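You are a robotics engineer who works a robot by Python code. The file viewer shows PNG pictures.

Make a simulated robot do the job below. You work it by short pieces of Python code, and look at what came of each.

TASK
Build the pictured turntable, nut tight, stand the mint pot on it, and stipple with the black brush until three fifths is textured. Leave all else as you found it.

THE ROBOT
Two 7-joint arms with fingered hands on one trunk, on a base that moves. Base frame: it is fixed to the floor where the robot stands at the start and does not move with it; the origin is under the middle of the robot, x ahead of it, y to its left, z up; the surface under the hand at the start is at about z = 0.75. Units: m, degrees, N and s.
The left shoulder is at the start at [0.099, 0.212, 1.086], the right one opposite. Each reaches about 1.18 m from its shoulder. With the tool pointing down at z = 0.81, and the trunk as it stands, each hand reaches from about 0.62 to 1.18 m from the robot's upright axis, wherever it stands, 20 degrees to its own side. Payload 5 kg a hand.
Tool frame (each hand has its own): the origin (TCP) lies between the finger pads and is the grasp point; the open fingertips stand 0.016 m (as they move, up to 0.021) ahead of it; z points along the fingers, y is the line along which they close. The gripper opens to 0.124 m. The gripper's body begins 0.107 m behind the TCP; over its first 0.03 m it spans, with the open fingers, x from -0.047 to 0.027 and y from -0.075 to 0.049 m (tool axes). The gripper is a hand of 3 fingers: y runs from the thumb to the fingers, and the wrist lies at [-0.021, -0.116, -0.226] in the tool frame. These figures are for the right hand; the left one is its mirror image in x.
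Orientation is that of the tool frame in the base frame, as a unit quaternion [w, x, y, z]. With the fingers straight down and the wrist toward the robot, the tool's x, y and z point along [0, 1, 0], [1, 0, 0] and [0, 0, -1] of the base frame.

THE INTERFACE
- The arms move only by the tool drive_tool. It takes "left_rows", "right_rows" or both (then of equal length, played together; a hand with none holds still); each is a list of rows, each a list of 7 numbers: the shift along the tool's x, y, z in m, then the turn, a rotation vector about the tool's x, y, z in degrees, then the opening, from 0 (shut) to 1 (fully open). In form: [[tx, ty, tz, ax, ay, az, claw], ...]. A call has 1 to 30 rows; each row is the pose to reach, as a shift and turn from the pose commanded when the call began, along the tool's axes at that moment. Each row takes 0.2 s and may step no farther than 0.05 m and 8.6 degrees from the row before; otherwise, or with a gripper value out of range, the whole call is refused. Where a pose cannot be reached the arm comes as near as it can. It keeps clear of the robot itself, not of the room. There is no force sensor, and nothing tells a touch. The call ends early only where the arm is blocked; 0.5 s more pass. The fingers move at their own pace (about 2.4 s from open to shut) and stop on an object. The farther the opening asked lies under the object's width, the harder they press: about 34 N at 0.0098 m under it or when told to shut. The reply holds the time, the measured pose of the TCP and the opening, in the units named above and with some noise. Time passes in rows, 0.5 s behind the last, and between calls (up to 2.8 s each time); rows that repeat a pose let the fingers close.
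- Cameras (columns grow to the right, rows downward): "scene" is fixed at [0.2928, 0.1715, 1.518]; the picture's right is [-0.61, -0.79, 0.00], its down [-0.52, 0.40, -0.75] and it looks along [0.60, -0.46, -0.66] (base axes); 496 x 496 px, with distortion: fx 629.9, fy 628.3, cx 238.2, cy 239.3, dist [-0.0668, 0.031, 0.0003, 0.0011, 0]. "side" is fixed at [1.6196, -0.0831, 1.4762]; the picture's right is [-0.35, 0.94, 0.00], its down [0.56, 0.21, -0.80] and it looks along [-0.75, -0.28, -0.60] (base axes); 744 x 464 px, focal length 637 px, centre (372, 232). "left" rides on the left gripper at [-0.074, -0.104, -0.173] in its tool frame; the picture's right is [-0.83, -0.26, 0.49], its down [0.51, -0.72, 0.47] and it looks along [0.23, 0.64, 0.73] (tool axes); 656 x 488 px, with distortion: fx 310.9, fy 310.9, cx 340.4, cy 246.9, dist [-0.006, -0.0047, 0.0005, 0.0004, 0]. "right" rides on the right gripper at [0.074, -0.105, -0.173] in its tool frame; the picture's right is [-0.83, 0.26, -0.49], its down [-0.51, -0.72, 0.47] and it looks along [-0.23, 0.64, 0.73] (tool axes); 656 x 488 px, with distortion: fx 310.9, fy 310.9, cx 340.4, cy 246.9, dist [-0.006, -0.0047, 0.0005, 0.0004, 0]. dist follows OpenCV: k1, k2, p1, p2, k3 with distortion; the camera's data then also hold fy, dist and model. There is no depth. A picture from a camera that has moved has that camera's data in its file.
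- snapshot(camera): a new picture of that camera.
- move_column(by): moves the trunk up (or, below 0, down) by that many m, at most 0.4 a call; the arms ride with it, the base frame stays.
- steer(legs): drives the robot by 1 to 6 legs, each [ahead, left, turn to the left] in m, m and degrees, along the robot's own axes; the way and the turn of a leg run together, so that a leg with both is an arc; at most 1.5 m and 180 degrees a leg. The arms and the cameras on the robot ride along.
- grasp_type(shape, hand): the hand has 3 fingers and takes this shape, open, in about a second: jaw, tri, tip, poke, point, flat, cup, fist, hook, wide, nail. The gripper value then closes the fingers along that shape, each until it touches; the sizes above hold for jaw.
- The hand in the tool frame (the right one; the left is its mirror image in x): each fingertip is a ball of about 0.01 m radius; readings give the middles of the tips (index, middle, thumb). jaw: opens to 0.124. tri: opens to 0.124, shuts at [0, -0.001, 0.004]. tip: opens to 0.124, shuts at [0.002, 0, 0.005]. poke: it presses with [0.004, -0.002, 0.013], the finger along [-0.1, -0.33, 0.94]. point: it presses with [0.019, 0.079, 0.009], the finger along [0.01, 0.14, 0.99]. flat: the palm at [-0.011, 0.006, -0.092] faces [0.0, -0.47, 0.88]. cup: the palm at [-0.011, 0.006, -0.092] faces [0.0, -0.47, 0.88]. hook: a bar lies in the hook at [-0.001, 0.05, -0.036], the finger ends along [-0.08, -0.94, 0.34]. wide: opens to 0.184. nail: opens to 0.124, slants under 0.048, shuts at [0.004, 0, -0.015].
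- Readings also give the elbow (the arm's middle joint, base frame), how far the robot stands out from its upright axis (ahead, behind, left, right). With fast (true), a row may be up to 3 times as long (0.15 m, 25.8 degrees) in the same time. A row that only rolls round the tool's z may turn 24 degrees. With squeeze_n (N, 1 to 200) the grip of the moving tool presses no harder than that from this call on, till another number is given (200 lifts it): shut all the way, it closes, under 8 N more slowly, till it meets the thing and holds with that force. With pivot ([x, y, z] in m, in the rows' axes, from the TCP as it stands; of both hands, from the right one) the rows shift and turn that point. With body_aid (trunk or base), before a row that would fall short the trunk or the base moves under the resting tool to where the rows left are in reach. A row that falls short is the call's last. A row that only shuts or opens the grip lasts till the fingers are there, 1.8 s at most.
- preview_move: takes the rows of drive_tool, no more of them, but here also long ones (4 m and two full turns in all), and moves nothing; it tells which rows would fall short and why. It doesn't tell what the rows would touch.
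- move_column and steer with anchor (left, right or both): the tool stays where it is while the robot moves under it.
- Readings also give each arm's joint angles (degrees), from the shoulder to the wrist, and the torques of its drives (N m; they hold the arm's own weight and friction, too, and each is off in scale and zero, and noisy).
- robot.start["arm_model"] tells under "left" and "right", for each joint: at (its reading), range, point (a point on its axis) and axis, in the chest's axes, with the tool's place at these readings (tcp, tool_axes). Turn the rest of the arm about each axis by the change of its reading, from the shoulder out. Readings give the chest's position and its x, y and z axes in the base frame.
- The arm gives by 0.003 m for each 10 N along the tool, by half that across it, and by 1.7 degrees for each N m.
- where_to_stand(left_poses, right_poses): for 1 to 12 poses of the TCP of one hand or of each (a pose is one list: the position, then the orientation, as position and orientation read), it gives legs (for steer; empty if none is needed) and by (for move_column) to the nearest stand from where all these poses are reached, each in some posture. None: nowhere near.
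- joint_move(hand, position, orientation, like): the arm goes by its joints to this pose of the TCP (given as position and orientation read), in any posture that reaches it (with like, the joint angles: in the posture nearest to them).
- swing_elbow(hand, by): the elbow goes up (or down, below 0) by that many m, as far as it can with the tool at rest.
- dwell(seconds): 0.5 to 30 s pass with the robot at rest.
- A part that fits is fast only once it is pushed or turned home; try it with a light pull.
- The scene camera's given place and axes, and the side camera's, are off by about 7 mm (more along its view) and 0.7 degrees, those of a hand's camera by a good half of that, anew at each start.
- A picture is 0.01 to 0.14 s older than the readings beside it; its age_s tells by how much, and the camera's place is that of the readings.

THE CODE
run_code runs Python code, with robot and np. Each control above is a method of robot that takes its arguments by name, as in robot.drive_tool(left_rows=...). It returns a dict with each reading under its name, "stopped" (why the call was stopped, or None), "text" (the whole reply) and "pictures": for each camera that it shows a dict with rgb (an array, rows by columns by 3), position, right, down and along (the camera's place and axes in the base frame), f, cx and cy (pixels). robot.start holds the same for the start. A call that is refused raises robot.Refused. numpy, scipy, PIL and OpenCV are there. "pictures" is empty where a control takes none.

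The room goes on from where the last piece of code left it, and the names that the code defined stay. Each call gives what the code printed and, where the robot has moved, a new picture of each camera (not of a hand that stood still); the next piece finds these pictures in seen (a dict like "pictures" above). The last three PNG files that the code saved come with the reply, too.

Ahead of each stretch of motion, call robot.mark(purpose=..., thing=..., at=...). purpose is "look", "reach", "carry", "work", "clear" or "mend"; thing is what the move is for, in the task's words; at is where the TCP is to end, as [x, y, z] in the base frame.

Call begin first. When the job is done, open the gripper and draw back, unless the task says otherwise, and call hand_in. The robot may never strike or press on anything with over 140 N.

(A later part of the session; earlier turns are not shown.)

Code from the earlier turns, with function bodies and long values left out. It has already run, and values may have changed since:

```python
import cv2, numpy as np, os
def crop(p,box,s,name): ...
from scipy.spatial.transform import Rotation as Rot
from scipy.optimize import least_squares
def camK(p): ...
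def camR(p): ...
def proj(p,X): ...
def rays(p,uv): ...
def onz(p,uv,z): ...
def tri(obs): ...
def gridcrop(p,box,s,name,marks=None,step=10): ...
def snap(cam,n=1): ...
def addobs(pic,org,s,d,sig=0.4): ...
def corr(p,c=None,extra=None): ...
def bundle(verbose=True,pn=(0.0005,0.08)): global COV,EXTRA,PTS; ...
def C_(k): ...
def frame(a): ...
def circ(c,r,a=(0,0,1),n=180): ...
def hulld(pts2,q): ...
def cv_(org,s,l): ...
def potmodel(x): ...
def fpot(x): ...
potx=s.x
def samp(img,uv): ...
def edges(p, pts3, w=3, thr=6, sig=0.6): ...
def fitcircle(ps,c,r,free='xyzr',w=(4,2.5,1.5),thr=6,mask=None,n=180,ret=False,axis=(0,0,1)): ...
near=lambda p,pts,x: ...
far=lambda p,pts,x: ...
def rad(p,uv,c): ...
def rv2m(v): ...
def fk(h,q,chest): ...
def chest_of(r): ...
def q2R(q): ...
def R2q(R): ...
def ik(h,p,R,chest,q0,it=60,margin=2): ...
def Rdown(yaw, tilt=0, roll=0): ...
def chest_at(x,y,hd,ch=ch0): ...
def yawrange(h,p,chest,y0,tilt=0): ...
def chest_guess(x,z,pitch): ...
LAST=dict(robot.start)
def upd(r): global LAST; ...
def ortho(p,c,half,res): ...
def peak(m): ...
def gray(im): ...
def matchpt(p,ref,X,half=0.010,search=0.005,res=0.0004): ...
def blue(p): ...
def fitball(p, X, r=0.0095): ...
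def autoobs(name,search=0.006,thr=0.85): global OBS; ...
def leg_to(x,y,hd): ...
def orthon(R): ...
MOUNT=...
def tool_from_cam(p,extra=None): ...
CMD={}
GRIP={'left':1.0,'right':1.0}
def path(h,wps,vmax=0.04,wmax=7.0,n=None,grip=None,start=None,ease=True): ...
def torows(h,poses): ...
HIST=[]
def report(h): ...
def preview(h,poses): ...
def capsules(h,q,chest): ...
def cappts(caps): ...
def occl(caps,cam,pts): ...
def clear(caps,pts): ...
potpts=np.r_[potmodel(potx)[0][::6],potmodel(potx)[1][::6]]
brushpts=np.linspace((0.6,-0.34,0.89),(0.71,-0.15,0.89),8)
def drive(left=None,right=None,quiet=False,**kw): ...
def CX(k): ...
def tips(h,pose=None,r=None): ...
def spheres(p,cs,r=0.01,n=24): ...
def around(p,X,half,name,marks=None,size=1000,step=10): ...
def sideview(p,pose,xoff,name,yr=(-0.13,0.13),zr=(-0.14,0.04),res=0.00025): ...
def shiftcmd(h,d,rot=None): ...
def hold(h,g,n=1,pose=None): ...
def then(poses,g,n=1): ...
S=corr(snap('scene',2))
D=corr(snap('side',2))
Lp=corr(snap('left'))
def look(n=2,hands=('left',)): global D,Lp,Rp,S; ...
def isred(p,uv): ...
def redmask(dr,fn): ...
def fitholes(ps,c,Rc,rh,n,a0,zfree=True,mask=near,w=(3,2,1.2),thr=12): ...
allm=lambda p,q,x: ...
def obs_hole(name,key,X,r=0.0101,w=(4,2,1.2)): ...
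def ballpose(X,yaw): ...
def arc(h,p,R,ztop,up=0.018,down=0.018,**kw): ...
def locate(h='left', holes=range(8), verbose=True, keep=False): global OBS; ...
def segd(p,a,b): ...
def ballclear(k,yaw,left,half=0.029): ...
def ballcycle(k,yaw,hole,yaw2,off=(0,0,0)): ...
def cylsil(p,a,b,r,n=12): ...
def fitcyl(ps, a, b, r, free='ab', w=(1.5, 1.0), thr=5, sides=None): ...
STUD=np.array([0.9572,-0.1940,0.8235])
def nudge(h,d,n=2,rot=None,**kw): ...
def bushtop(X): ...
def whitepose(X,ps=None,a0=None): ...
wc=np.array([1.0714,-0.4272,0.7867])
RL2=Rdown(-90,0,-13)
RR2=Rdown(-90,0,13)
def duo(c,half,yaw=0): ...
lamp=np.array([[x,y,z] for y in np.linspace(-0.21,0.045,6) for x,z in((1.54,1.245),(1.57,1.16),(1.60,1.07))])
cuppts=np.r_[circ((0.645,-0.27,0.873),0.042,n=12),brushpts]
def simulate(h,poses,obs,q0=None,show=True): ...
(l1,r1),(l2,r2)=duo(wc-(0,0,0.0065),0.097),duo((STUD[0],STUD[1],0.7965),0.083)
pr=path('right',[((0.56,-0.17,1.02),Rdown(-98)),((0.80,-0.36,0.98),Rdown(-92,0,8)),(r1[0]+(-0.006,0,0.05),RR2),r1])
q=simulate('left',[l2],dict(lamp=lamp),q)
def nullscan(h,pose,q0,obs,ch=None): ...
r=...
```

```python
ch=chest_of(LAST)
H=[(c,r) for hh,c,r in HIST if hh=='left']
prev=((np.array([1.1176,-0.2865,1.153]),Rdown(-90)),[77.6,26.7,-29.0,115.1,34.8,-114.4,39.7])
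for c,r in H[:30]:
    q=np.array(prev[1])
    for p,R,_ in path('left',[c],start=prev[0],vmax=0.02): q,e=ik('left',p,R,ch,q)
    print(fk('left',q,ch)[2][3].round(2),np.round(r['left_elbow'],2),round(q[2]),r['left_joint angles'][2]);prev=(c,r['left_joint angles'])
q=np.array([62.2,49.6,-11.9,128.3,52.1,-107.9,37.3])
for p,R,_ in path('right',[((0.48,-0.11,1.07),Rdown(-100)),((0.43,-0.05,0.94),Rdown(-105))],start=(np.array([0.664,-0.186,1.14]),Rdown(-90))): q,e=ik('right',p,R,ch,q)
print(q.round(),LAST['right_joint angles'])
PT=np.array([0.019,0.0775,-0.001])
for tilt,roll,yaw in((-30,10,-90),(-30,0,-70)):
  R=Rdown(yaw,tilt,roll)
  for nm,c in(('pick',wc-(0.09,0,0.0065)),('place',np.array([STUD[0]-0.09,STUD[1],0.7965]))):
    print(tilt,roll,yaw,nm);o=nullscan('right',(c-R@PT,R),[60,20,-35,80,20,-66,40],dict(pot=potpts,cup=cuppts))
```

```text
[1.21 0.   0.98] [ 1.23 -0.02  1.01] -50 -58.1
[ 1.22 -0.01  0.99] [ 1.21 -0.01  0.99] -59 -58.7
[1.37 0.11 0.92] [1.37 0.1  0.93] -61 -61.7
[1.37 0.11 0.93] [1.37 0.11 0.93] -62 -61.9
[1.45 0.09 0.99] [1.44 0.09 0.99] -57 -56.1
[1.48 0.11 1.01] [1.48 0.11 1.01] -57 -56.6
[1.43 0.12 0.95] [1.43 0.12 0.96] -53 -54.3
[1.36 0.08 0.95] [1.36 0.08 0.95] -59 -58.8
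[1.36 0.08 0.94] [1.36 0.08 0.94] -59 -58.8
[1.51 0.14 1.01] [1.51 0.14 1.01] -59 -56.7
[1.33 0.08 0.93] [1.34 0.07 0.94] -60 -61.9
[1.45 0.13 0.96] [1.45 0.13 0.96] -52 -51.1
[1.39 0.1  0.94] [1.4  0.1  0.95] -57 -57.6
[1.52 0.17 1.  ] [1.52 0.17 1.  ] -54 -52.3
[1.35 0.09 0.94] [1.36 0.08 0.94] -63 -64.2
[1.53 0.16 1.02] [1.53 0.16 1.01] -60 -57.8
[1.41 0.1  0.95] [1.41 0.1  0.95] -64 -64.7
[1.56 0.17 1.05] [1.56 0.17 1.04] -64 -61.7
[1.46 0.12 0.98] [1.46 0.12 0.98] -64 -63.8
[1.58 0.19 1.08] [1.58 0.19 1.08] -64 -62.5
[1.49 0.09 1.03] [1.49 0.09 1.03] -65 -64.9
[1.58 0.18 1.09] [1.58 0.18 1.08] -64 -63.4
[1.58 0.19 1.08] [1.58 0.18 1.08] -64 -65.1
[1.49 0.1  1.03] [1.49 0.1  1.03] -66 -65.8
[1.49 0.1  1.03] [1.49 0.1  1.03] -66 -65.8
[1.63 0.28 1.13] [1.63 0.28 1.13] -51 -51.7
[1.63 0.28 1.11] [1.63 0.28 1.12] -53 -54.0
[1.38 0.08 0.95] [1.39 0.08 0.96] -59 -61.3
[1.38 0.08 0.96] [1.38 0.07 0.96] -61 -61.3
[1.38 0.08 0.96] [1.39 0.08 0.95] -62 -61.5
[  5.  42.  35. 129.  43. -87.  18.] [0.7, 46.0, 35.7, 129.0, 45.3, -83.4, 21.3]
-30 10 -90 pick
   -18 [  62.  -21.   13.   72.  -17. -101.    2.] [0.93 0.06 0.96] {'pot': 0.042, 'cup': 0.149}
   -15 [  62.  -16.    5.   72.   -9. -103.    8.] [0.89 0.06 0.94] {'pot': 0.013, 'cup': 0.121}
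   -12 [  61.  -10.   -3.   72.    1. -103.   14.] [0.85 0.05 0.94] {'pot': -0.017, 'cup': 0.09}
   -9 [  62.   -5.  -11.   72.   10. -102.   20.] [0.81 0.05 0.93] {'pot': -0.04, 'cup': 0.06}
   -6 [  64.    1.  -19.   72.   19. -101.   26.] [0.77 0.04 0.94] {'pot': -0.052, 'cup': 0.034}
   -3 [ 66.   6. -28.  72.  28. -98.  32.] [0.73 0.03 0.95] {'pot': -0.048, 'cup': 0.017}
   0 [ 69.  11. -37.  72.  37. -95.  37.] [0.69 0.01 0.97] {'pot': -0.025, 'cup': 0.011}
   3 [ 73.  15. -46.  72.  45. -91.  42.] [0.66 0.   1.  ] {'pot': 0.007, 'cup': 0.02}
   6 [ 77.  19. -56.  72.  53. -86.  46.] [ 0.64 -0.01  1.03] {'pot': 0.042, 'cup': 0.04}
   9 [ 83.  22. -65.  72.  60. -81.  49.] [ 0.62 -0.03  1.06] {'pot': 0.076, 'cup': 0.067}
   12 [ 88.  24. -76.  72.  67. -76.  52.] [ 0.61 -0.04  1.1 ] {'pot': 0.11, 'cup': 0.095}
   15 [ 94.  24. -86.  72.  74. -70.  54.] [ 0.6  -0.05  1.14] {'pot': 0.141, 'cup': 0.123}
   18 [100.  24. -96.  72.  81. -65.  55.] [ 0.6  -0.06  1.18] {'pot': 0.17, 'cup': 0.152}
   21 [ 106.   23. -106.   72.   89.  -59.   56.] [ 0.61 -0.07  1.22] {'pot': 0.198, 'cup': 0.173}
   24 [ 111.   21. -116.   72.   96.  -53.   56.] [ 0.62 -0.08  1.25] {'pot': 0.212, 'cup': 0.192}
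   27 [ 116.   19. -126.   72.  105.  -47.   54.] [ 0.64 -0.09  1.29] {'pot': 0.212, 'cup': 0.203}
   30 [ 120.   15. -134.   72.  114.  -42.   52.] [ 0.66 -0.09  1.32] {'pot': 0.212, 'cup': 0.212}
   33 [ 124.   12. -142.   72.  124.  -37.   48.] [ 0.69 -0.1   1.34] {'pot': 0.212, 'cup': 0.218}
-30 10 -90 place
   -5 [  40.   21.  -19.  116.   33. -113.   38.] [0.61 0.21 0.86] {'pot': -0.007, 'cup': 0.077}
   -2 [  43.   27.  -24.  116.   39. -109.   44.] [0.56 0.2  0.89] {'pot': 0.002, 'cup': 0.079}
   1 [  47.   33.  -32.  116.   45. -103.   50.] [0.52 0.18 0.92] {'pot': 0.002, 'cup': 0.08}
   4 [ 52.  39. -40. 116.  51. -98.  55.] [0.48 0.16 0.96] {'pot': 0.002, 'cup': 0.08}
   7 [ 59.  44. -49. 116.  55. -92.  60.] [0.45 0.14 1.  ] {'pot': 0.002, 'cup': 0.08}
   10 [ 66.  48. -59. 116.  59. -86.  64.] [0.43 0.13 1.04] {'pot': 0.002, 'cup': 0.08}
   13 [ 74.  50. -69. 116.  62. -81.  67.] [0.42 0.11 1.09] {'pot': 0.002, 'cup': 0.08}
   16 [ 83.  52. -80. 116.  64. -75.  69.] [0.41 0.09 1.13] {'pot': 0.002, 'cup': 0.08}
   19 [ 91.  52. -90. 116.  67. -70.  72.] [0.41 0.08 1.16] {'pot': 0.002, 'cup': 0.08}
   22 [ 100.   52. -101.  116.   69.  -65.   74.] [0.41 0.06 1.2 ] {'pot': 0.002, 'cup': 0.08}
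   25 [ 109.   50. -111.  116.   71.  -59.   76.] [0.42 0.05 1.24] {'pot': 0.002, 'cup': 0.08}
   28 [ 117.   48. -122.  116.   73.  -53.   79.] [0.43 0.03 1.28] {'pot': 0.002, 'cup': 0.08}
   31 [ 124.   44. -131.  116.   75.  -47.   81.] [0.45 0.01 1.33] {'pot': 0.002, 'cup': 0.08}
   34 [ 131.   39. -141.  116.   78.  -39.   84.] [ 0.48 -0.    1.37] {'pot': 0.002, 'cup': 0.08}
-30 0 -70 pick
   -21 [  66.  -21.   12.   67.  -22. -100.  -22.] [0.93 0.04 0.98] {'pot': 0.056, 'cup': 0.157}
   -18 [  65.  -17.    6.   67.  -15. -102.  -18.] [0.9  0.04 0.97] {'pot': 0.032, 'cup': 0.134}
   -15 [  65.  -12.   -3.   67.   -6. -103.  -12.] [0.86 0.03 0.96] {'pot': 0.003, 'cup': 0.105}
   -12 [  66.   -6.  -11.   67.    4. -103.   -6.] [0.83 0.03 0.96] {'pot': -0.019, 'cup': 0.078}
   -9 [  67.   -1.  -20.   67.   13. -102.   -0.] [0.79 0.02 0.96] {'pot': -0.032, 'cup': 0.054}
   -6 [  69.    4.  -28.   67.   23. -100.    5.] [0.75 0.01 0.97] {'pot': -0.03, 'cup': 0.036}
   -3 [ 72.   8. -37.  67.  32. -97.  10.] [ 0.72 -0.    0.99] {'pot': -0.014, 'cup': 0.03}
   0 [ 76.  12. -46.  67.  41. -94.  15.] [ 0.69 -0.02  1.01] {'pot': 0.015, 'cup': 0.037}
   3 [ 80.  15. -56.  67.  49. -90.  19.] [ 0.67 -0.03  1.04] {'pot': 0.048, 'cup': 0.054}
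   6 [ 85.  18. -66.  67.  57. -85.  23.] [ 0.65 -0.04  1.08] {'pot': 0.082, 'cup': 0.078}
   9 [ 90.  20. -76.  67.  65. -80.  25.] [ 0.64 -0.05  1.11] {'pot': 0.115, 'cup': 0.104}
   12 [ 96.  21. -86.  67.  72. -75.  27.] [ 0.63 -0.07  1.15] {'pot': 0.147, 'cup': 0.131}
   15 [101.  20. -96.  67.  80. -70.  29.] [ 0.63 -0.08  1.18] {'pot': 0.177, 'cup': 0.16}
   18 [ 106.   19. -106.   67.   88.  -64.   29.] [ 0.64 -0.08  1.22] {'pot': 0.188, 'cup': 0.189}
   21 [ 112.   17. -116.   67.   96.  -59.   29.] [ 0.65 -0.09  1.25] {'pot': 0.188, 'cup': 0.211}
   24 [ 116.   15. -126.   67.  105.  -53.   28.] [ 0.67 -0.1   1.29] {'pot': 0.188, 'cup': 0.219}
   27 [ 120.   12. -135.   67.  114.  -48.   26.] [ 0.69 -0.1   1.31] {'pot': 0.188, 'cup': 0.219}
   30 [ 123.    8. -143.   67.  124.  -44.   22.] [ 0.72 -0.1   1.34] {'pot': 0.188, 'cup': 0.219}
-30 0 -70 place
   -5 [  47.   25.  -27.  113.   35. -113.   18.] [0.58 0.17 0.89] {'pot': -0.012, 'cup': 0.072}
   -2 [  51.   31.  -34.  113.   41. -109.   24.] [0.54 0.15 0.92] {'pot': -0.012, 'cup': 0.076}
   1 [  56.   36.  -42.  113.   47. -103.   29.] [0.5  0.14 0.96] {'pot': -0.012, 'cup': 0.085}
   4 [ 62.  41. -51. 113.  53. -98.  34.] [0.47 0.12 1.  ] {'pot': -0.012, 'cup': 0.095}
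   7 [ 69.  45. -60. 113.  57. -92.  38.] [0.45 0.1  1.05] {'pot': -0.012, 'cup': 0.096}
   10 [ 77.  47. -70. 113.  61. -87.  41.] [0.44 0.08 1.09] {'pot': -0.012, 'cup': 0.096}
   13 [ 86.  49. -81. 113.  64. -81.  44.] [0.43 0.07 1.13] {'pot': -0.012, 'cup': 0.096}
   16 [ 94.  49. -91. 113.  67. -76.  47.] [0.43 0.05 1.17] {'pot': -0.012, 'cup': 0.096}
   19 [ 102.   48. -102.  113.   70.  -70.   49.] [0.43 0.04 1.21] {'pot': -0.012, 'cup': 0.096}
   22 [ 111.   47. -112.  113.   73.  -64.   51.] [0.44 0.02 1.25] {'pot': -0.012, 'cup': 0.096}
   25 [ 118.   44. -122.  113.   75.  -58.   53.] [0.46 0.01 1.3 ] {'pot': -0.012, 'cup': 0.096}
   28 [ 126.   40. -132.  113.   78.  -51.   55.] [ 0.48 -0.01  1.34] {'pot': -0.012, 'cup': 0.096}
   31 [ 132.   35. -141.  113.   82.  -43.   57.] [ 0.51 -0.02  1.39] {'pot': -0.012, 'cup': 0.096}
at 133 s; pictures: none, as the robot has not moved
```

```python
HALF={'left':0.07,'right':0.07}
def capsules(h,q,chest):
    t,R,pts,_=fk(h,q,chest);s=1 if h=='right' else -1;w=HALF[h]
    return [(pts[1],pts[3],0.075),(pts[3],pts[4],0.095),(pts[4],pts[4]+0.7*(pts[5]-pts[4]),0.085),(pts[4],pts[5],0.05),(pts[5],pts[6],0.06),(pts[6],t+R@[0,0,-0.1],0.04),(t+R@[0,0.05,-0.1],t+R@[0,w,0],0.02),(t+R@[0,-0.04,-0.1],t+R@[0,-w,0],0.018),(t+R@[0.074*s,-0.105,-0.18],pts[6],0.025)]
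def withelbow(h,pose,z,q0,ch=None):
    ch=ch or chest_of(LAST);p,R=pose;q,e=ik(h,p,R,ch,q0,200)
    for it in range(80):
        t,TR,pts,axs=fk(h,q,ch);J=np.r_[np.cross(axs,t-pts).T,axs.T];n=np.linalg.svd(J)[2][-1]
        dz=(np.cross(axs[:3],pts[3]-pts[:3]).T@n[:3])[2];d=z-pts[3][2]
        if abs(d)<0.003: break
        q,e=ik(h,p,R,ch,q+n*np.clip(np.degrees(d/dz),-5,5))
    return q
HALF['right']=0.034
bodypts,rimpts,_=potmodel(potx);potpts=np.concatenate([bodypts[:180:6]*(1-s)+bodypts[180::6]*s for s in np.linspace(0,1,5)]+[rimpts[::6]])
for yaw in(-15,0,20,40):
    l2,r2=duo((STUD[0],STUD[1],0.7965),0.083,yaw);l1,r1=duo(wc-(0,0,0.0065),0.085,yaw)
    for nm,ps,z in(('pick',r1,1.18),('place',r2,1.15)):
        q=withelbow('right',ps,z,[80,30,-70,100,30,-60,60]);c=capsules('right',q,ch)
        print(yaw,nm,q.round(),fk('right',q,ch)[2][3].round(2),[round(float(clear([x],potpts)),3) for x in c],'cup %.3f'%clear(c,cuppts))
```

```text
-15 pick [ 101.   24. -108.   84.   38.  -55.  105.] [ 0.6  -0.06  1.18] [0.226, 0.139, 0.129, 0.164, 0.202, 0.222, 0.311, 0.267, 0.237] cup 0.122
-15 place [  92.   49. -103.  124.   20.  -71.  112.] [0.43 0.06 1.15] [0.306, 0.161, 0.043, 0.069, 0.025, 0.039, 0.075, 0.054, 0.06] cup 0.103
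0 pick [ 101.   25. -107.   79.   45.  -41.   85.] [ 0.6  -0.06  1.18] [0.23, 0.147, 0.138, 0.173, 0.203, 0.225, 0.336, 0.275, 0.24] cup 0.119
0 place [ 90.  52. -99. 119.  25. -57.  93.] [0.41 0.08 1.15] [0.321, 0.178, 0.046, 0.062, 0.029, 0.047, 0.092, 0.056, 0.064] cup 0.077
20 pick [ 101.   22. -107.   67.   75.  -28.   41.] [ 0.62 -0.07  1.18] [0.222, 0.158, 0.156, 0.191, 0.225, 0.253, 0.369, 0.3, 0.268] cup 0.124
20 place [ 89.  52. -95. 111.  42. -41.  62.] [0.41 0.08 1.15] [0.321, 0.186, 0.063, 0.081, 0.055, 0.072, 0.121, 0.068, 0.09] cup 0.058
40 pick [ 102.   14. -111.   48.  125.  -32.  -20.] [ 0.68 -0.09  1.18] [0.204, 0.167, 0.179, 0.214, 0.272, 0.3, 0.4, 0.332, 0.297] cup 0.141
40 place [ 91.  48. -93. 102.  71. -35.  20.] [0.43 0.06 1.15] [0.303, 0.181, 0.086, 0.116, 0.084, 0.102, 0.153, 0.089, 0.11] cup 0.067
at 133 s; pictures: none, as the robot has not moved
```

```python
YD=22
(l1,r1),(l2,r2)=duo(wc-(0,0,0.0062),0.096,YD),duo((STUD[0],STUD[1],0.7965),0.083,YD)
out=Rot.from_euler('z',YD,degrees=True).apply([1,0,0])
pr=path('right',[((0.50,-0.13,1.03),Rdown(-97)),((0.76,-0.36,1.0),Rdown(-78,0,8)),(r1[0]-0.01*out+(0,0,0.07),r1[1]),(r1[0]+(0,0,0.028),None)],vmax=0.045)
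p2=path('right',[(r1[0]+(0,0,0.06),None),(r2[0]+(0,0,0.045),None),r2],start=r1)
jar=np.r_[circ((0.715,-0.505,0.85),0.042,n=10)]
print(tri([(C_('S1'),(400,259)),(C_('D1'),(356.5,184))]))
for by in(0,0.1,0.2,0.3):
    q0=withelbow('right',CMD['right'],0.976+by,LAST['right_joint angles']);print(by,q0.round(),fk('right',q0,ch)[2][3].round(2))
    q=simulate('right',pr+[r1],dict(pot=potpts,cup=cuppts,jar=jar),q0);q=simulate('right',p2,dict(pot=potpts,cup=cuppts),q)
```

```text
(array([ 0.7009, -0.4675,  0.8455]), [array([-0.6,  0.6]), array([-0.5, -0.5])])
0 [  1.  46.  35. 129.  45. -83.  21.] [0.41 0.47 0.98]
right q [ 69.  12. -38.  65.  42. -59.   8.] err 0.0001 elbow [0.69 0.02 0.97] xmax 0.69 {'pot': -0.032, 'cup': -0.014, 'jar': 0.133}
right q [ 44.  34. -33. 111.  41. -68.  22.] err 0.0002 elbow [0.51 0.2  0.91] xmax 0.68 {'pot': -0.026, 'cup': -0.009}
0.1 [-13.  58.  38. 129.  49. -72.  32.] [0.35 0.49 1.08]
right q [-64. 145.  56.  89.  57. -16.  67.] err 0.1230 elbow [ 0.52 -0.03  1.28] xmax 0.52 {'pot': 0.17, 'cup': 0.11, 'jar': 0.141}
right q [-64. 135.  51. 111.  33. -27.  87.] err 0.1159 elbow [0.45 0.01 1.28] xmax 0.52 {'pot': 0.058, 'cup': 0.058}
0.2 [-33.  68.  48. 129.  50. -61.  42.] [0.31 0.49 1.18]
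right q [-64. 145.  56.  89.  57. -16.  67.] err 0.1230 elbow [ 0.52 -0.03  1.28] xmax 0.52 {'pot': 0.17, 'cup': 0.11, 'jar': 0.141}
right q [-64. 135.  51. 111.  33. -27.  87.] err 0.1159 elbow [0.45 0.01 1.28] xmax 0.52 {'pot': 0.058, 'cup': 0.058}
0.3 [-64.  74.  71. 129.  50. -51.  52.] [0.3  0.48 1.27]
right q [-64. 145.  56.  89.  57. -16.  67.] err 0.1230 elbow [ 0.52 -0.03  1.28] xmax 0.52 {'pot': 0.17, 'cup': 0.11, 'jar': 0.141}
right q [-64. 135.  51. 111.  33. -27.  87.] err 0.1159 elbow [0.45 0.01 1.28] xmax 0.52 {'pot': 0.058, 'cup': 0.058}
at 133 s; pictures: none, as the robot has not moved
```

```python
mid=(np.array([0.74,-0.34,1.09]),Rdown(-80,0,8))
pa=path('right',[((0.50,-0.13,1.05),Rdown(-97)),mid],vmax=0.045)
pb=path('right',[(r1[0]-0.03*out+(0,0,0.13),r1[1]),(r1[0]+(0,0,0.028),None)],vmax=0.045,start=mid)
qa=simulate('right',pa,dict(pot=potpts,cup=cuppts));za=fk('right',qa,ch)[2][3][2]
for by in(0.08,0.13,0.18,0.23):
    q0=withelbow('right',mid,za+by,qa);print(by,q0.round(),fk('right',q0,ch)[2][3].round(2))
    q=simulate('right',pb+[r1],dict(pot=potpts,cup=cuppts,jar=jar),q0);q=simulate('right',p2,dict(pot=potpts,cup=cuppts),q)
p0,R0=CMD['left']
pl=path('left',[(p0+(0,0,0.04),None),(p0+(0.03,0.01,0.085),Rdown(-83,-4,-4))],vmax=0.03)
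pl2=path('left',[(l1[0]+0.004*out+(0,0,0.06),l1[1]),(l1[0]+(0,0,0.028),None)],start=pl[-1][:2])
q=simulate('left',pl+pl2+[l1],dict(lamp=lamp));simulate('left',path('left',[(l1[0]+(0,0,0.06),None),(l2[0]+(0,0,0.045),None),l2],start=l1),dict(lamp=lamp),q);
```

```text
right q [ 72.  40. -26. 105.  53. -90.  27.] err 0.0000 elbow [0.47 0.07 1.06] xmax 0.47 {'pot': 0.199, 'cup': 0.172}
0.08 [ 82.  51. -45. 105.  61. -79.  35.] [0.41 0.08 1.14]
right q [ 76.  19. -56.  65.  53. -52.  17.] err 0.0001 elbow [ 0.64 -0.01  1.02] xmax 0.64 {'pot': 0.022, 'cup': 0.013, 'jar': 0.133}
right q [ 58.  46. -54. 111.  45. -56.  36.] err 0.0002 elbow [0.44 0.15 1.  ] xmax 0.64 {'pot': 0.03, 'cup': 0.021}
0.13 [ 91.  55. -58. 105.  66. -72.  38.] [0.39 0.09 1.19]
right q [ 81.  21. -67.  65.  59. -47.  21.] err 0.0001 elbow [ 0.62 -0.02  1.05] xmax 0.62 {'pot': 0.055, 'cup': 0.039, 'jar': 0.133}
right q [ 67.  49. -66. 111.  46. -51.  43.] err 0.0002 elbow [0.42 0.13 1.05] xmax 0.62 {'pot': 0.042, 'cup': 0.047}
0.18 [102.  58. -72. 105.  70. -66.  41.] [0.38 0.09 1.24]
right q [ 87.  23. -79.  65.  66. -41.  25.] err 0.0001 elbow [ 0.61 -0.04  1.09] xmax 0.61 {'pot': 0.09, 'cup': 0.068, 'jar': 0.133}
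right q [ 78.  52. -80. 111.  45. -45.  50.] err 0.0002 elbow [0.41 0.1  1.1 ] xmax 0.61 {'pot': 0.053, 'cup': 0.058}
0.23 [114.  59. -88. 105.  73. -59.  43.] [0.38 0.1  1.29]
right q [ 94.  24. -92.  65.  73. -35.  29.] err 0.0001 elbow [ 0.61 -0.05  1.13] xmax 0.61 {'pot': 0.125, 'cup': 0.095, 'jar': 0.133}
right q [ 89.  52. -94. 111.  44. -40.  58.] err 0.0002 elbow [0.41 0.08 1.15] xmax 0.60 {'pot': 0.058, 'cup': 0.058}
left q [ 60.  34. -46.  92.  21. -69.  69.] err 0.0001 elbow [1.44 0.11 0.97] xmax 1.45 {'lamp': 0.079}
left q [ 49.  35. -54. 123.   6. -90.  86.] err 0.0002 elbow [1.44 0.18 0.92] xmax 1.45 {'lamp': 0.087}
at 133 s; pictures: none, as the robot has not moved
```

```python
robot.mark(purpose='reach',thing='white plate, with both hands',at=[float(a) for a in r1[0]])
r=drive(left=hold('left',1.0))
p0,R0=CMD['left']
pl=path('left',[(p0+(0,0,0.04),None),(p0+(0.03,0.01,0.085),Rdown(-83,-4,-4))],vmax=0.02)
r=drive(left=pl,right=pa)
for h in('left','right'): upd(robot.grasp_type(shape='tip',hand=h));GRIP[h]=1.0
r=upd(robot.swing_elbow(hand='right',by=0.23));print(r['text'])
```

```text
left: cmd [ 1.0695 -0.4179  0.7662] meas-cmd mm [-0.5 -2.1  2.9] rot [-0.6 -0.1  0.1] w 0.1835 elbow [1.35 0.02 1.01]
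left: cmd [ 1.0995 -0.4079  0.8512] meas-cmd mm [-1.2 -0.6  2.1] rot [ 0.1 -0.3  0.1] w 0.1833 elbow [1.4  0.03 1.02]
right: cmd [ 0.74 -0.34  1.09] meas-cmd mm [0.4 2.  0. ] rot [0.1 0.1 0. ] w 0.1237 elbow [0.47 0.07 1.05]
t: 142.4
left_position: [1.0983, -0.4078, 0.8517]
left_orientation: [-0.033, 0.997, 0.063, -0.034]
left_width: 0.1122
left_shape: tip
left_fingertips: [[-0.001, 0.0709, 0.0026], [0.0129, -0.0037, -0.0566], [0.0003, -0.0728, 0.0016]]
left_joint angles: [71.6, 29.3, -51.4, 88.3, 30.4, -77.6, 51.6]
left_joint torques: [37.08, 4.3, 16.68, 11.3, -0.68, 0.41, -0.36]
left_elbow: [1.3992, 0.036, 1.0158]
right_position: [0.7406, -0.3391, 1.0882]
right_orientation: [-0.007, 0.994, 0.087, 0.068]
right_width: 0.119
right_shape: tip
right_fingertips: [[0.0006, 0.0671, 0.0041], [-0.0127, -0.0045, -0.0558], [-0.0001, -0.0719, 0.0017]]
right_joint angles: [112.8, 58.9, -86.7, 105.4, 72.6, -59.7, 43.6]
right_joint torques: [39.09, 3.0, 20.17, 1.49, -0.62, 1.13, 0.08]
right_elbow: [0.3736, 0.0974, 1.2879]
trunk travel left (down, up): [-0.473, 0.09]
robot x, y, heading: [0.9759, 0.4303, -90.0]
stands out: [0.924, 0.26, 0.518, 0.686]
chest position: [0.9772, 0.3914, 1.2922]
chest axes: [[-0.0011, -0.9207, -0.3902], [1.0, -0.0013, 0.0001], [-0.0006, -0.3902, 0.9207]]
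at 142 s; pictures: scene, right, left, side
```

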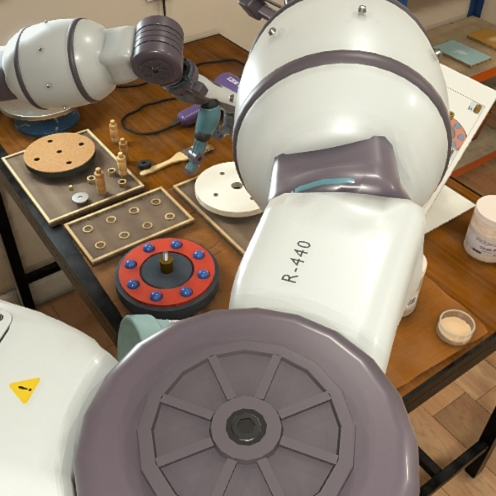

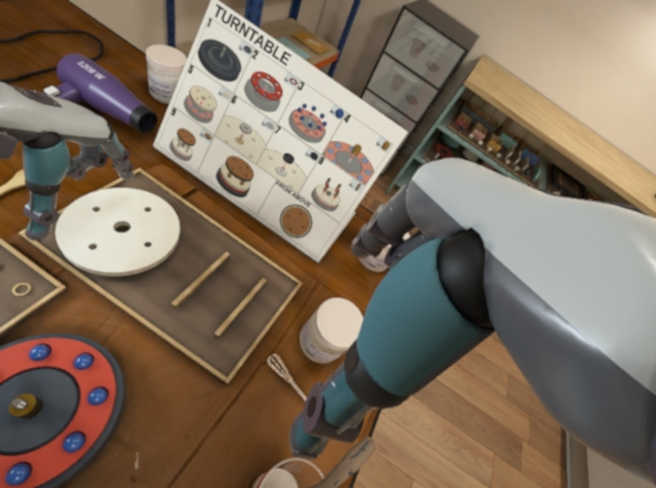

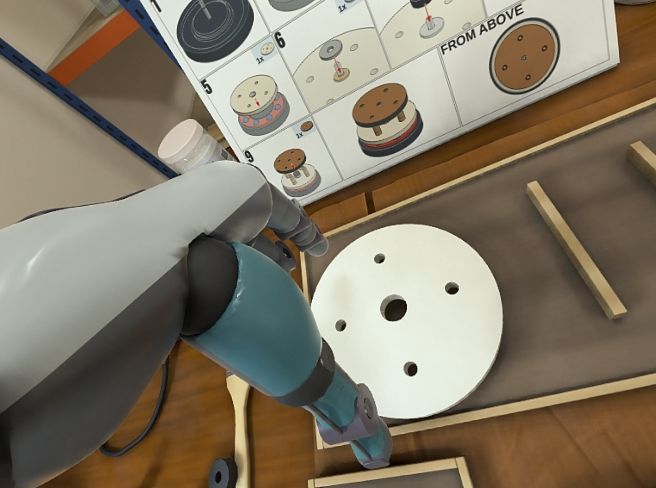

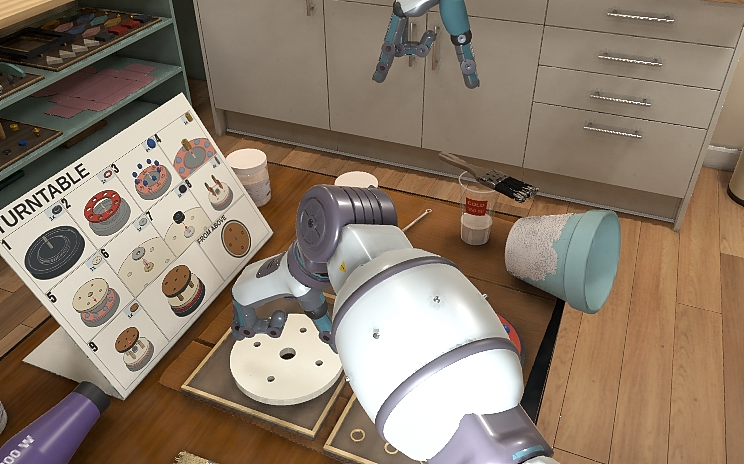

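```python
look(2,('left','right'))
wp=whitepose(wc,[D,Lp,Rp]);print(wp)
wc=np.r_[whitepose(wc,[S,D])[0][:2],0.7867];print(wc)
l1,r1=duo(wc-(0,0,0.0062),0.096,YD)
pb=path('right',[(r1[0]-0.03*out+(0,0,0.13),r1[1]),(r1[0]+(0,0,0.028),None)],vmax=0.045,grip=0.40)
pl=path('left',[(l1[0]+0.004*out+(0,0,0.06),l1[1]),(l1[0]+(0,0,0.028),None)],n=len(pb),grip=0.40)
l3,r3=duo(wc-(0,0,0.0062),0.078,YD)
print(robot.preview_move(left_rows=torows('left',pl+[(*l3,0.4)]),right_rows=torows('right',pb+[(*r3,0.4)]))['text'])
simulate('right',pb,dict(pot=potpts,cup=cuppts))
r=drive(left=pl,right=pb);print(r['left_fingertips'],r['right_fingertips'])
```

```text
(array([ 1.071 , -0.4279,  0.7864,  0.0119]), (55, 0.19))
[ 1.0713 -0.4274  0.7867]
every row is in reach
left fingertips at the last pose, as now bent (base frame): [[1.169, -0.466, 0.783], [1.166, -0.386, 0.838], [1.116, -0.332, 0.783]]
right fingertips at the last pose, as now bent (base frame): [[1.023, -0.518, 0.78], [0.971, -0.462, 0.835], [0.97, -0.39, 0.782]]
right q [ 95.  25. -91.  67.  72. -37.  30.] err 0.0001 elbow [ 0.6  -0.05  1.14] xmax 0.60 {'pot': 0.141, 'cup': 0.113}
left: cmd [ 1.1612 -0.391   0.8129] meas-cmd mm [0.1 0.2 1.4] rot [ 0.2 -0.1 -0.1] w 0.0496 elbow [1.44 0.1  0.98]
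right: cmd [ 0.9813 -0.4637  0.8129] meas-cmd mm [-0.1  0.3 -0.3] rot [ 0.1  0.  -0.1] w 0.0491 elbow [ 0.6  -0.05  1.14]
[[-0.001, 0.0336, 0.0048], [0.0129, -0.0037, -0.0566], [-0.0002, -0.0359, 0.0044]] [[0.0012, 0.034, 0.0055], [-0.0131, -0.0041, -0.0565], [-0.0005, -0.036, 0.0033]]
at 149 s; pictures: scene, right, left, side
```

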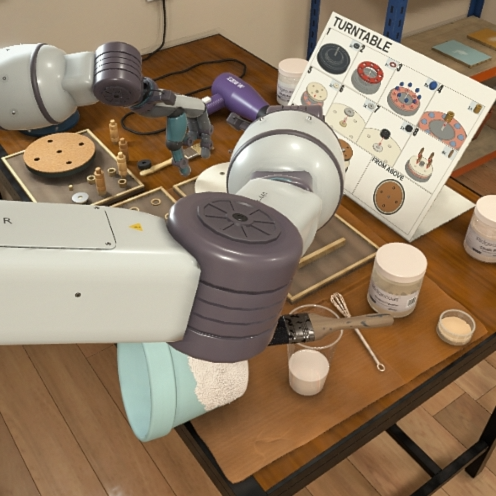

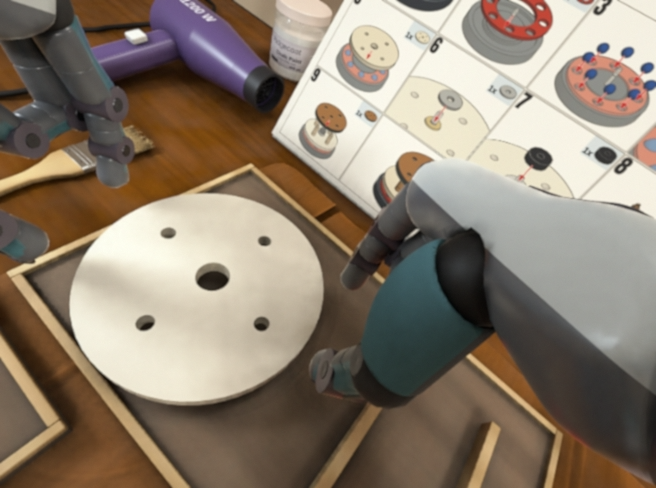

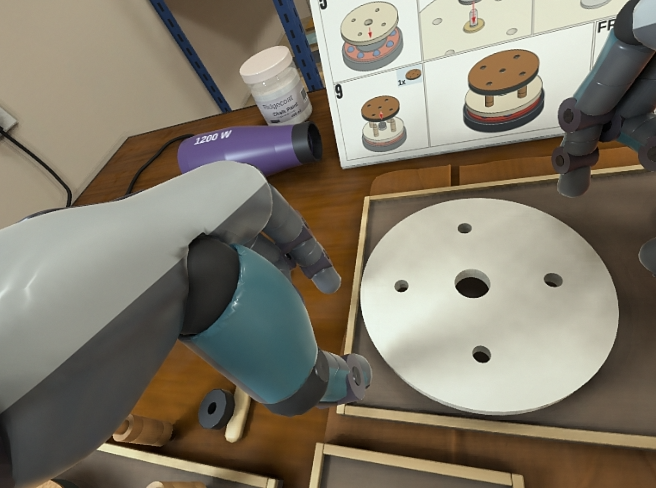

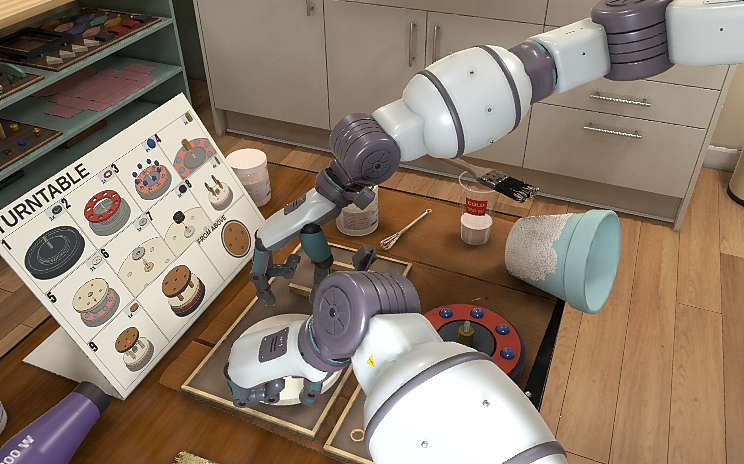

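```python
def toolcam(h,n=2):
    # the hand's picture, with the camera placed as if the tool stood exactly at the commanded pose
    p=snap(h,n);mp,mR=MOUNT[h];P0,R0=CMD[h];q=dict(p);q['position']=P0+R0@mp;q['right'],q['down'],q['along']=mR@R0.T
    return corr(q)
def fitplate(ps,c,a0,R_out=0.0821,r_c=0.0119,r_h=0.0045,free='xyzt',w=(4,2,1.2),thr=8,masks=None,verbose=True):
    x=np.r_[c,np.radians(a0),0,0].astype(float);fi=['xyztab'.index(k) for k in free]
    def curves(x):
        Rt=Rot.from_rotvec([x[4],x[5],0]);L=[(circ((0,0,0),R_out,n=120),'far',np.zeros(3))]
        if r_c: L.append((circ((0,0,0),r_c,n=40),'all',np.zeros(3)))
        for k in range(4):
            h=0.05*np.array([np.cos(x[3]+k*np.pi/2),np.sin(x[3]+k*np.pi/2),0]);L.append((circ(h,r_h,n=20),'all',h))
        return [(x[:3]+Rt.apply(P_),m) for P_,m,h in L]
    for ww in w:
        E=[]
        for p in ps:
            Ep=[]
            for j,(P_,m) in enumerate(curves(x)):
                e,n,ok=edges(p,P_,ww if j==0 else min(ww,0.6*np.ptp(proj(p,P_),axis=0).min()),thr)
                if m=='far': ok&=((P_-x[:3])[:,:2]@(p['position']-x[:3])[:2])<R_out**2
                if masks: ok&=masks(p,P_,j,x)
                Ep.append((e,n,ok))
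            E.append(Ep)
        def f(y):
            xx=x.copy();xx[fi]=y;C=curves(xx)
            return np.concatenate([((proj(p,P_)-e)*n).sum(1)[ok] for p,Ep in zip(ps,E) for (P_,m),(e,n,ok) in zip(C,Ep)])
        s=least_squares(f,x[fi],loss='cauchy',f_scale=0.4,x_scale=1e-3);x[fi]=s.x
    if verbose: print('plate',x[:3],'ang',np.degrees(x[3:]).round(2),len(s.fun),'med %.2f'%np.median(np.abs(s.fun)))
    return x,np.concatenate([P_ for P_,m in curves(x)])
Lt,Rt=toolcam('left'),toolcam('right')
xl,ml=fitplate([Lt],wc,-3);xr,mr=fitplate([Rt],wc,-3)
print(xl[:3]-wc,xr[:3]-wc)
gridcrop(Lt,(330,160,656,440),3,'a.png',proj(Lt,ml));gridcrop(Rt,(50,160,376,440),3,'b.png',proj(Rt,mr));
```

```text
plate [ 1.0709 -0.4283  0.7859] ang [-1.79  0.    0.  ] 170 med 0.15
plate [ 1.072  -0.427   0.7884] ang [-1.08  0.    0.  ] 184 med 0.26
[-0.0003 -0.0009 -0.0008] [0.0007 0.0004 0.0017]
at 149 s; pictures: a.png, b.png
```

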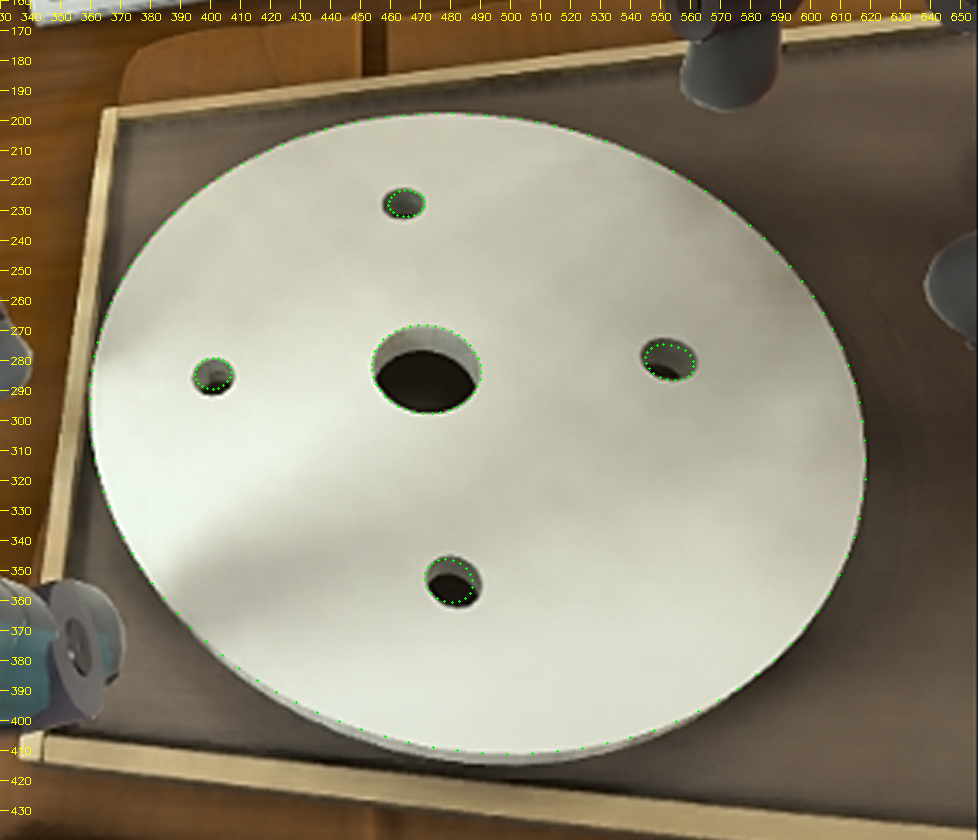

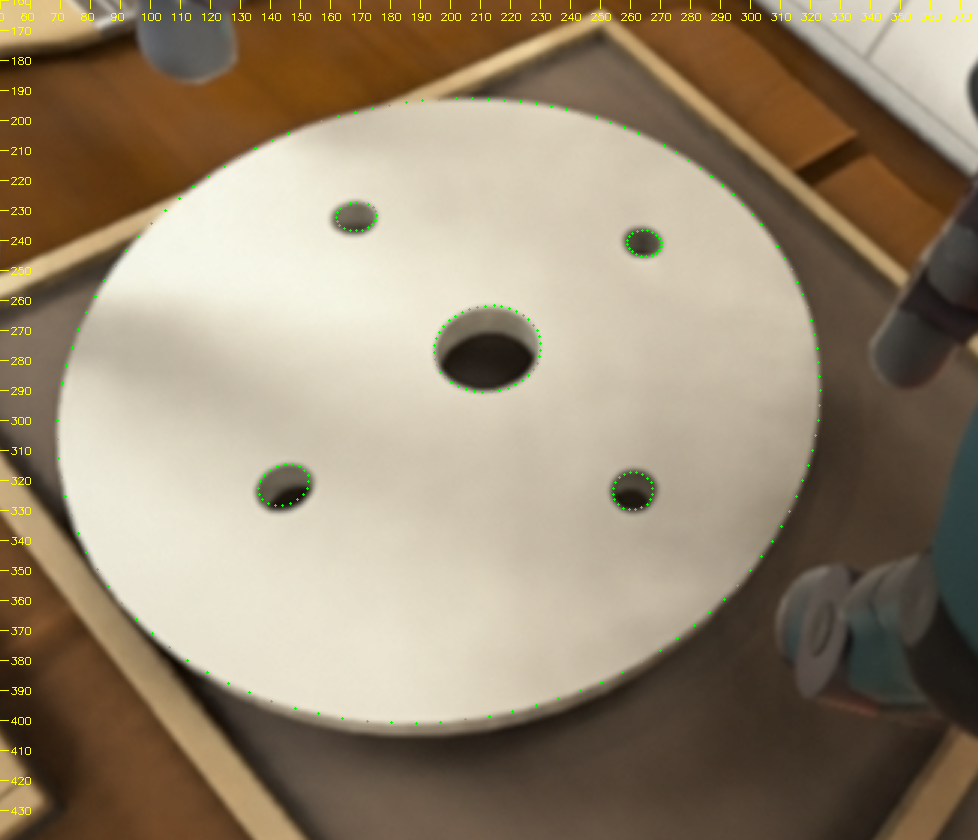

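```python
shiftcmd('left',(0.0003,0.0008,0.001));shiftcmd('right',(-0.0005,-0.0002,-0.0012))
ydir=Rot.from_euler('z',YD,degrees=True).apply([0,-1,0])
def duopose(c,half,yaw=YD): return duo(np.array(c)+0.001*ydir,half,yaw)
cg0=wc-(0,0,0.0066)
a=duopose(cg0,0.092);b=duopose(cg0,0.0795)
pl=path('left',[a[0]],n=4);pr=path('right',[a[1]],n=4)
r=drive(left=pl,right=pr);tq={h:np.array(r[h+'_joint torques']) for h in('left','right')}
r=drive(left=path('left',[b[0]],n=4),right=path('right',[b[1]],n=4))
def force(h,tq0,r=None,at=None):
    r=r or LAST;t,R,pts,axs=fk(h,r[h+'_joint angles'],chest_of(r));at=t if at is None else at
    Jv=np.cross(axs,at-pts);d=np.array(r[h+'_joint torques'])-tq0;w=1/np.array([1,1,.6,.5,.25,.25,.2])
    return np.linalg.lstsq(Jv*w[:,None],d*w,rcond=None)[0]
for h in tq: print(h,force(h,tq[h]),r[h+'_fingertips'])
Lt,Rt=toolcam('left'),toolcam('right')
xl,ml=fitplate([Lt],wc,-1.5,r_h=0.0053);xr,mr=fitplate([Rt],wc,-1.5,r_h=0.0053);print(xl[:3]-wc,xr[:3]-wc)
```

```text
left: cmd [ 1.1579 -0.3935  0.7845] meas-cmd mm [-1.  -2.1 -0.2] rot [ 0.3 -0.1 -0.1] w 0.0497 elbow [1.43 0.1  0.97]
right: cmd [ 0.9854 -0.4632  0.7845] meas-cmd mm [-1.7  0.3 -1. ] rot [ 0.3  0.1 -0.2] w 0.0491 elbow [ 0.61 -0.05  1.13]
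left: cmd [ 1.1463 -0.3982  0.7845] meas-cmd mm [ 1.4 -1.6  0.1] rot [ 0.2 -0.2  0.2] w 0.0503 elbow [1.42 0.09 0.97]
right: cmd [ 0.997  -0.4585  0.7845] meas-cmd mm [-4.  -0.  -0.9] rot [ 0.2  0.1 -0.4] w 0.0506 elbow [ 0.61 -0.05  1.13]
left [-7.3398 -2.5839 -2.101 ] [[-0.0007, 0.035, 0.0044], [0.0129, -0.0037, -0.0566], [0.0021, -0.0359, 0.0033]]
right [6.084  2.9126 0.3776] [[-0.0002, 0.0349, 0.0048], [-0.0131, -0.0041, -0.0565], [-0.0011, -0.0356, 0.002]]
plate [ 1.0685 -0.4283  0.7869] ang [-0.4  0.   0. ] 213 med 0.16
plate [ 1.0753 -0.4264  0.7861] ang [0.25 0.   0.  ] 207 med 0.31
[-0.0027 -0.0009  0.0002] [ 0.004   0.001  -0.0006]
at 151 s; pictures: scene, right, left, side
```

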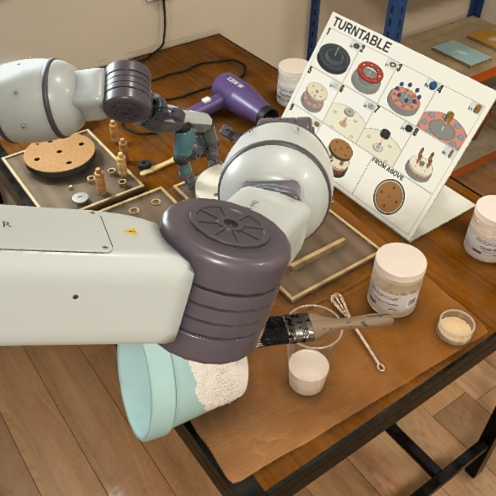

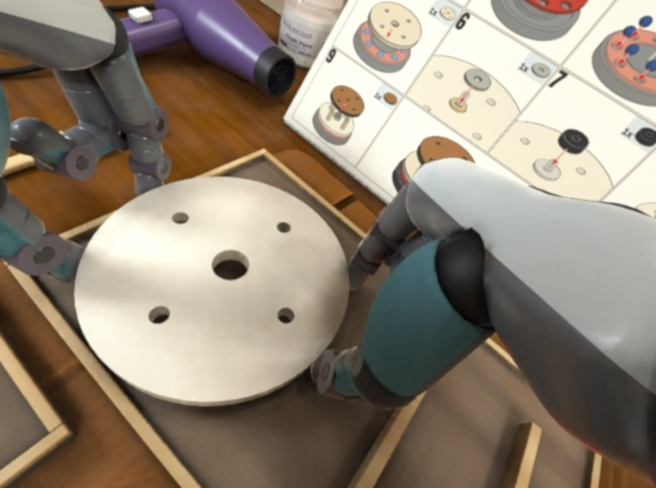

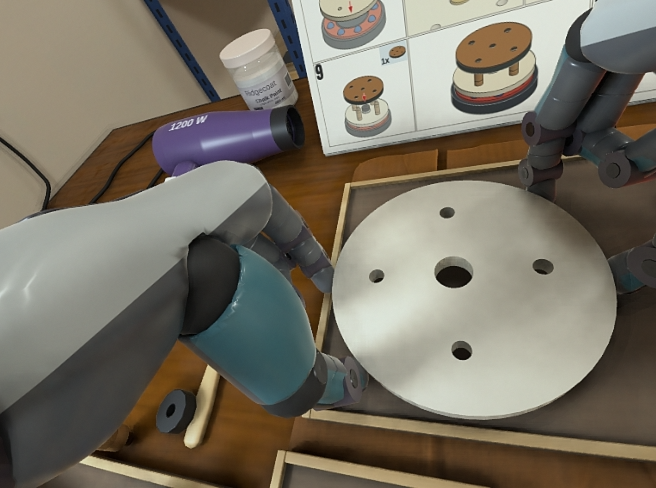

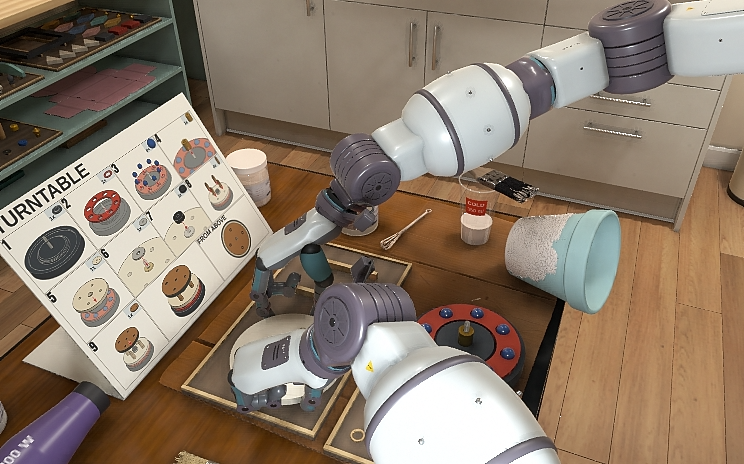

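```python
HD=0.0765
def duopath(cs,half=None,**kw):
    # cs: centres to pass through, from the present one
    half=half or HD
    ctr=path('left',[(c,None) for c in cs],start=(DC,np.eye(3)),**kw)
    P_=[duopose(c,half) for c,_,_ in ctr]
    return dict(left=[(*a,GRIP['left']) for a,b in P_],right=[(*b,GRIP['right']) for a,b in P_])
DC=cg0.copy()
robot.mark(purpose='carry',thing='white plate onto the balls',at=[1.028,-0.165,0.80])
d1=duopath([DC],n=1,half=0.078);d2=duopath([DC],n=1);d3=duopath([DC+(0,0,0.02)],n=4)
r=drive(**{h:d1[h]+d2[h]+d3[h] for h in d1});DC=DC+(0,0,0.02)
for h in tq: print(h,force(h,tq[h]),r[h+'_fingertips'])
Lt,Rt=toolcam('left'),toolcam('right');c=DC+(0,0,0.0066)
xl,ml=fitplate([Lt],c+(-0.004,-0.001,0),-0.4,r_h=0.0053,free='xyztab');xr,mr=fitplate([Rt],c+(0.005,0.001,0),0,r_h=0.0053,free='xyztab');print(xl[:3]-c,xr[:3]-c)
```

```text
left: cmd [ 1.1435 -0.3993  0.8045] meas-cmd mm [ 3.9 -1.5 -2.2] rot [ 0.2 -0.3 -0.1] w 0.0523 elbow [1.43 0.09 0.98]
right: cmd [ 0.9998 -0.4573  0.8045] meas-cmd mm [-6.3 -2.3  0.3] rot [ 0.1  0.4 -0.8] w 0.0496 elbow [ 0.61 -0.05  1.13]
left [-11.5745  -5.7886   0.5488] [[-0.0007, 0.035, 0.0044], [0.0129, -0.0037, -0.0566], [0.0013, -0.0367, 0.0033]]
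right [12.6715  5.0215 -0.1812] [[-0.0002, 0.0349, 0.0048], [-0.0131, -0.0041, -0.0565], [-0.0012, -0.0355, 0.004]]
plate [ 1.0663 -0.4298  0.8077] ang [ 0.29 -0.75  0.77] 204 med 0.14
plate [ 1.0773 -0.4248  0.8046] ang [ 0.91 -0.41 -0.07] 200 med 0.31
[-0.005  -0.0024  0.001 ] [ 0.006   0.0026 -0.0021]
at 153 s; pictures: scene, right, left, side
```

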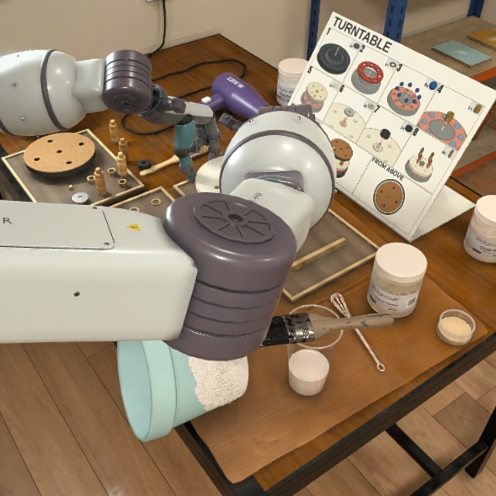

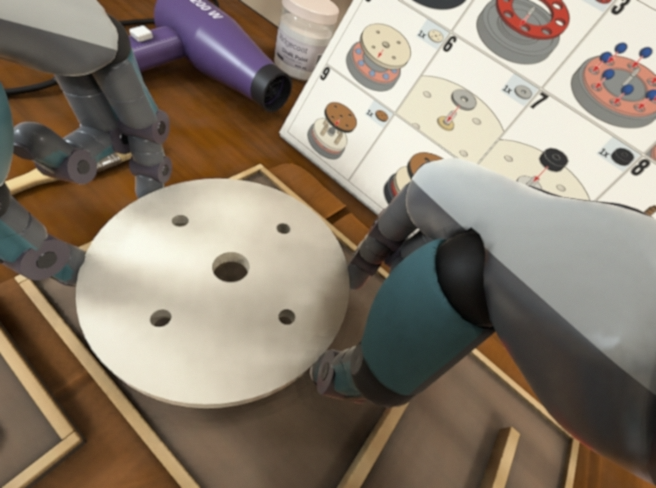

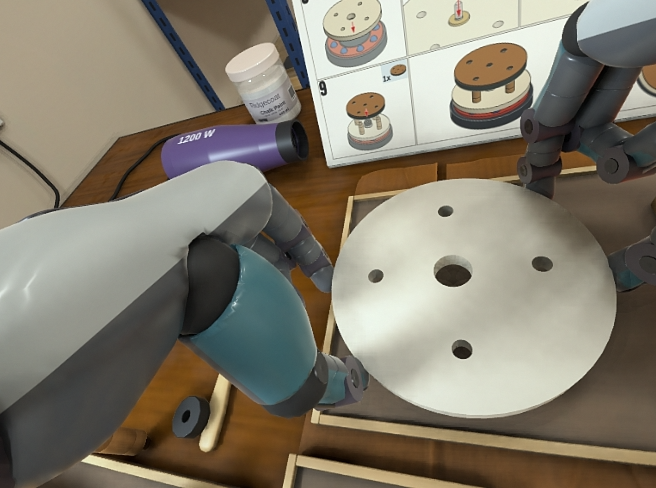

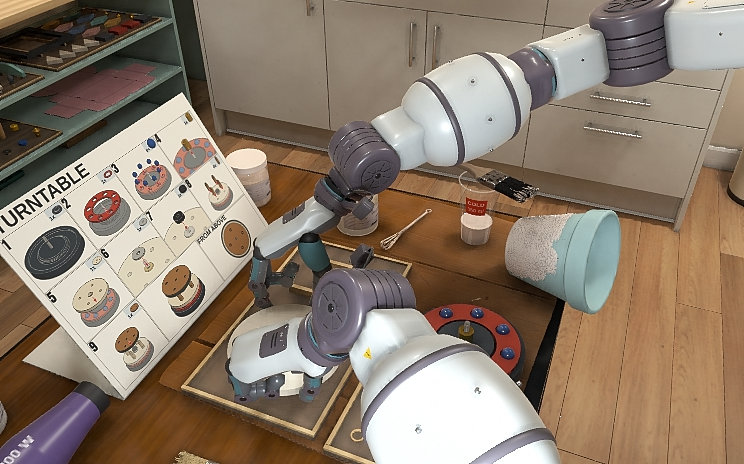

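```python
t=np.array([STUD[0],STUD[1],0.838])
d=duopath([DC+(-0.004,0.008,0.035),(t[0]+0.02,t[1]-0.04,0.852),(t[0],t[1],0.846),t],vmax=0.022)
print(len(d['left']));simulate('right',d['right'],dict(pot=potpts,cup=cuppts));simulate('left',d['left'],dict(lamp=lamp))
r=drive(**d);DC=t
c=capsules('right',r['right_joint angles'],chest_of(r));print('pot',clear(c,potpts),'cup',clear(c,cuppts))
Lt,Rt=toolcam('left'),toolcam('right');c=DC+(0,0,0.0066)
xl,ml=fitplate([Lt],c+(-0.004,-0.002,0),0.3,r_h=0.0053,free='xyztab');xr,mr=fitplate([Rt],c+(0.005,0.002,0),0.9,r_h=0.0053,free='xyztab');print(xl[:3]-c,xr[:3]-c)
around(Lt,xl[:3],0.03,'a.png',proj(Lt,ml),size=700);around(Rt,xr[:3],0.03,'b.png',proj(Rt,mr),size=700);
```

```text
16
right q [ 91.  53. -91. 114.  47. -44.  57.] err 0.0001 elbow [0.41 0.08 1.16] xmax 0.60 {'pot': 0.082, 'cup': 0.094}
left q [ 51.  34. -53. 126.   9. -95.  85.] err 0.0001 elbow [1.43 0.16 0.93] xmax 1.44 {'lamp': 0.097}
left: cmd [ 1.0294 -0.1659  0.8424] meas-cmd mm [ 4.2 -2.2 -2.5] rot [ 0.3 -0.4  0.6] w 0.0504 elbow [1.43 0.15 0.93]
right: cmd [ 0.8857 -0.224   0.8424] meas-cmd mm [-4.8 -2.5  0. ] rot [-0.1  0.4 -0.8] w 0.0481 elbow [0.41 0.08 1.17]
pot 0.08042403764240356 cup 0.09349731996839444
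plate [ 0.9536 -0.1946  0.8453] ang [-1.25 -0.71  1.28] 206 med 0.11
plate [ 0.964  -0.1923  0.8422] ang [ 0.09 -0.47  0.53] 207 med 0.29
[-0.0036 -0.0006  0.0007] [ 0.0068  0.0017 -0.0024]
a.png org (402, 235) s 7.4
b.png org (185, 228) s 7.7
at 157 s; pictures: scene, right, left, side, a.png, b.png
```

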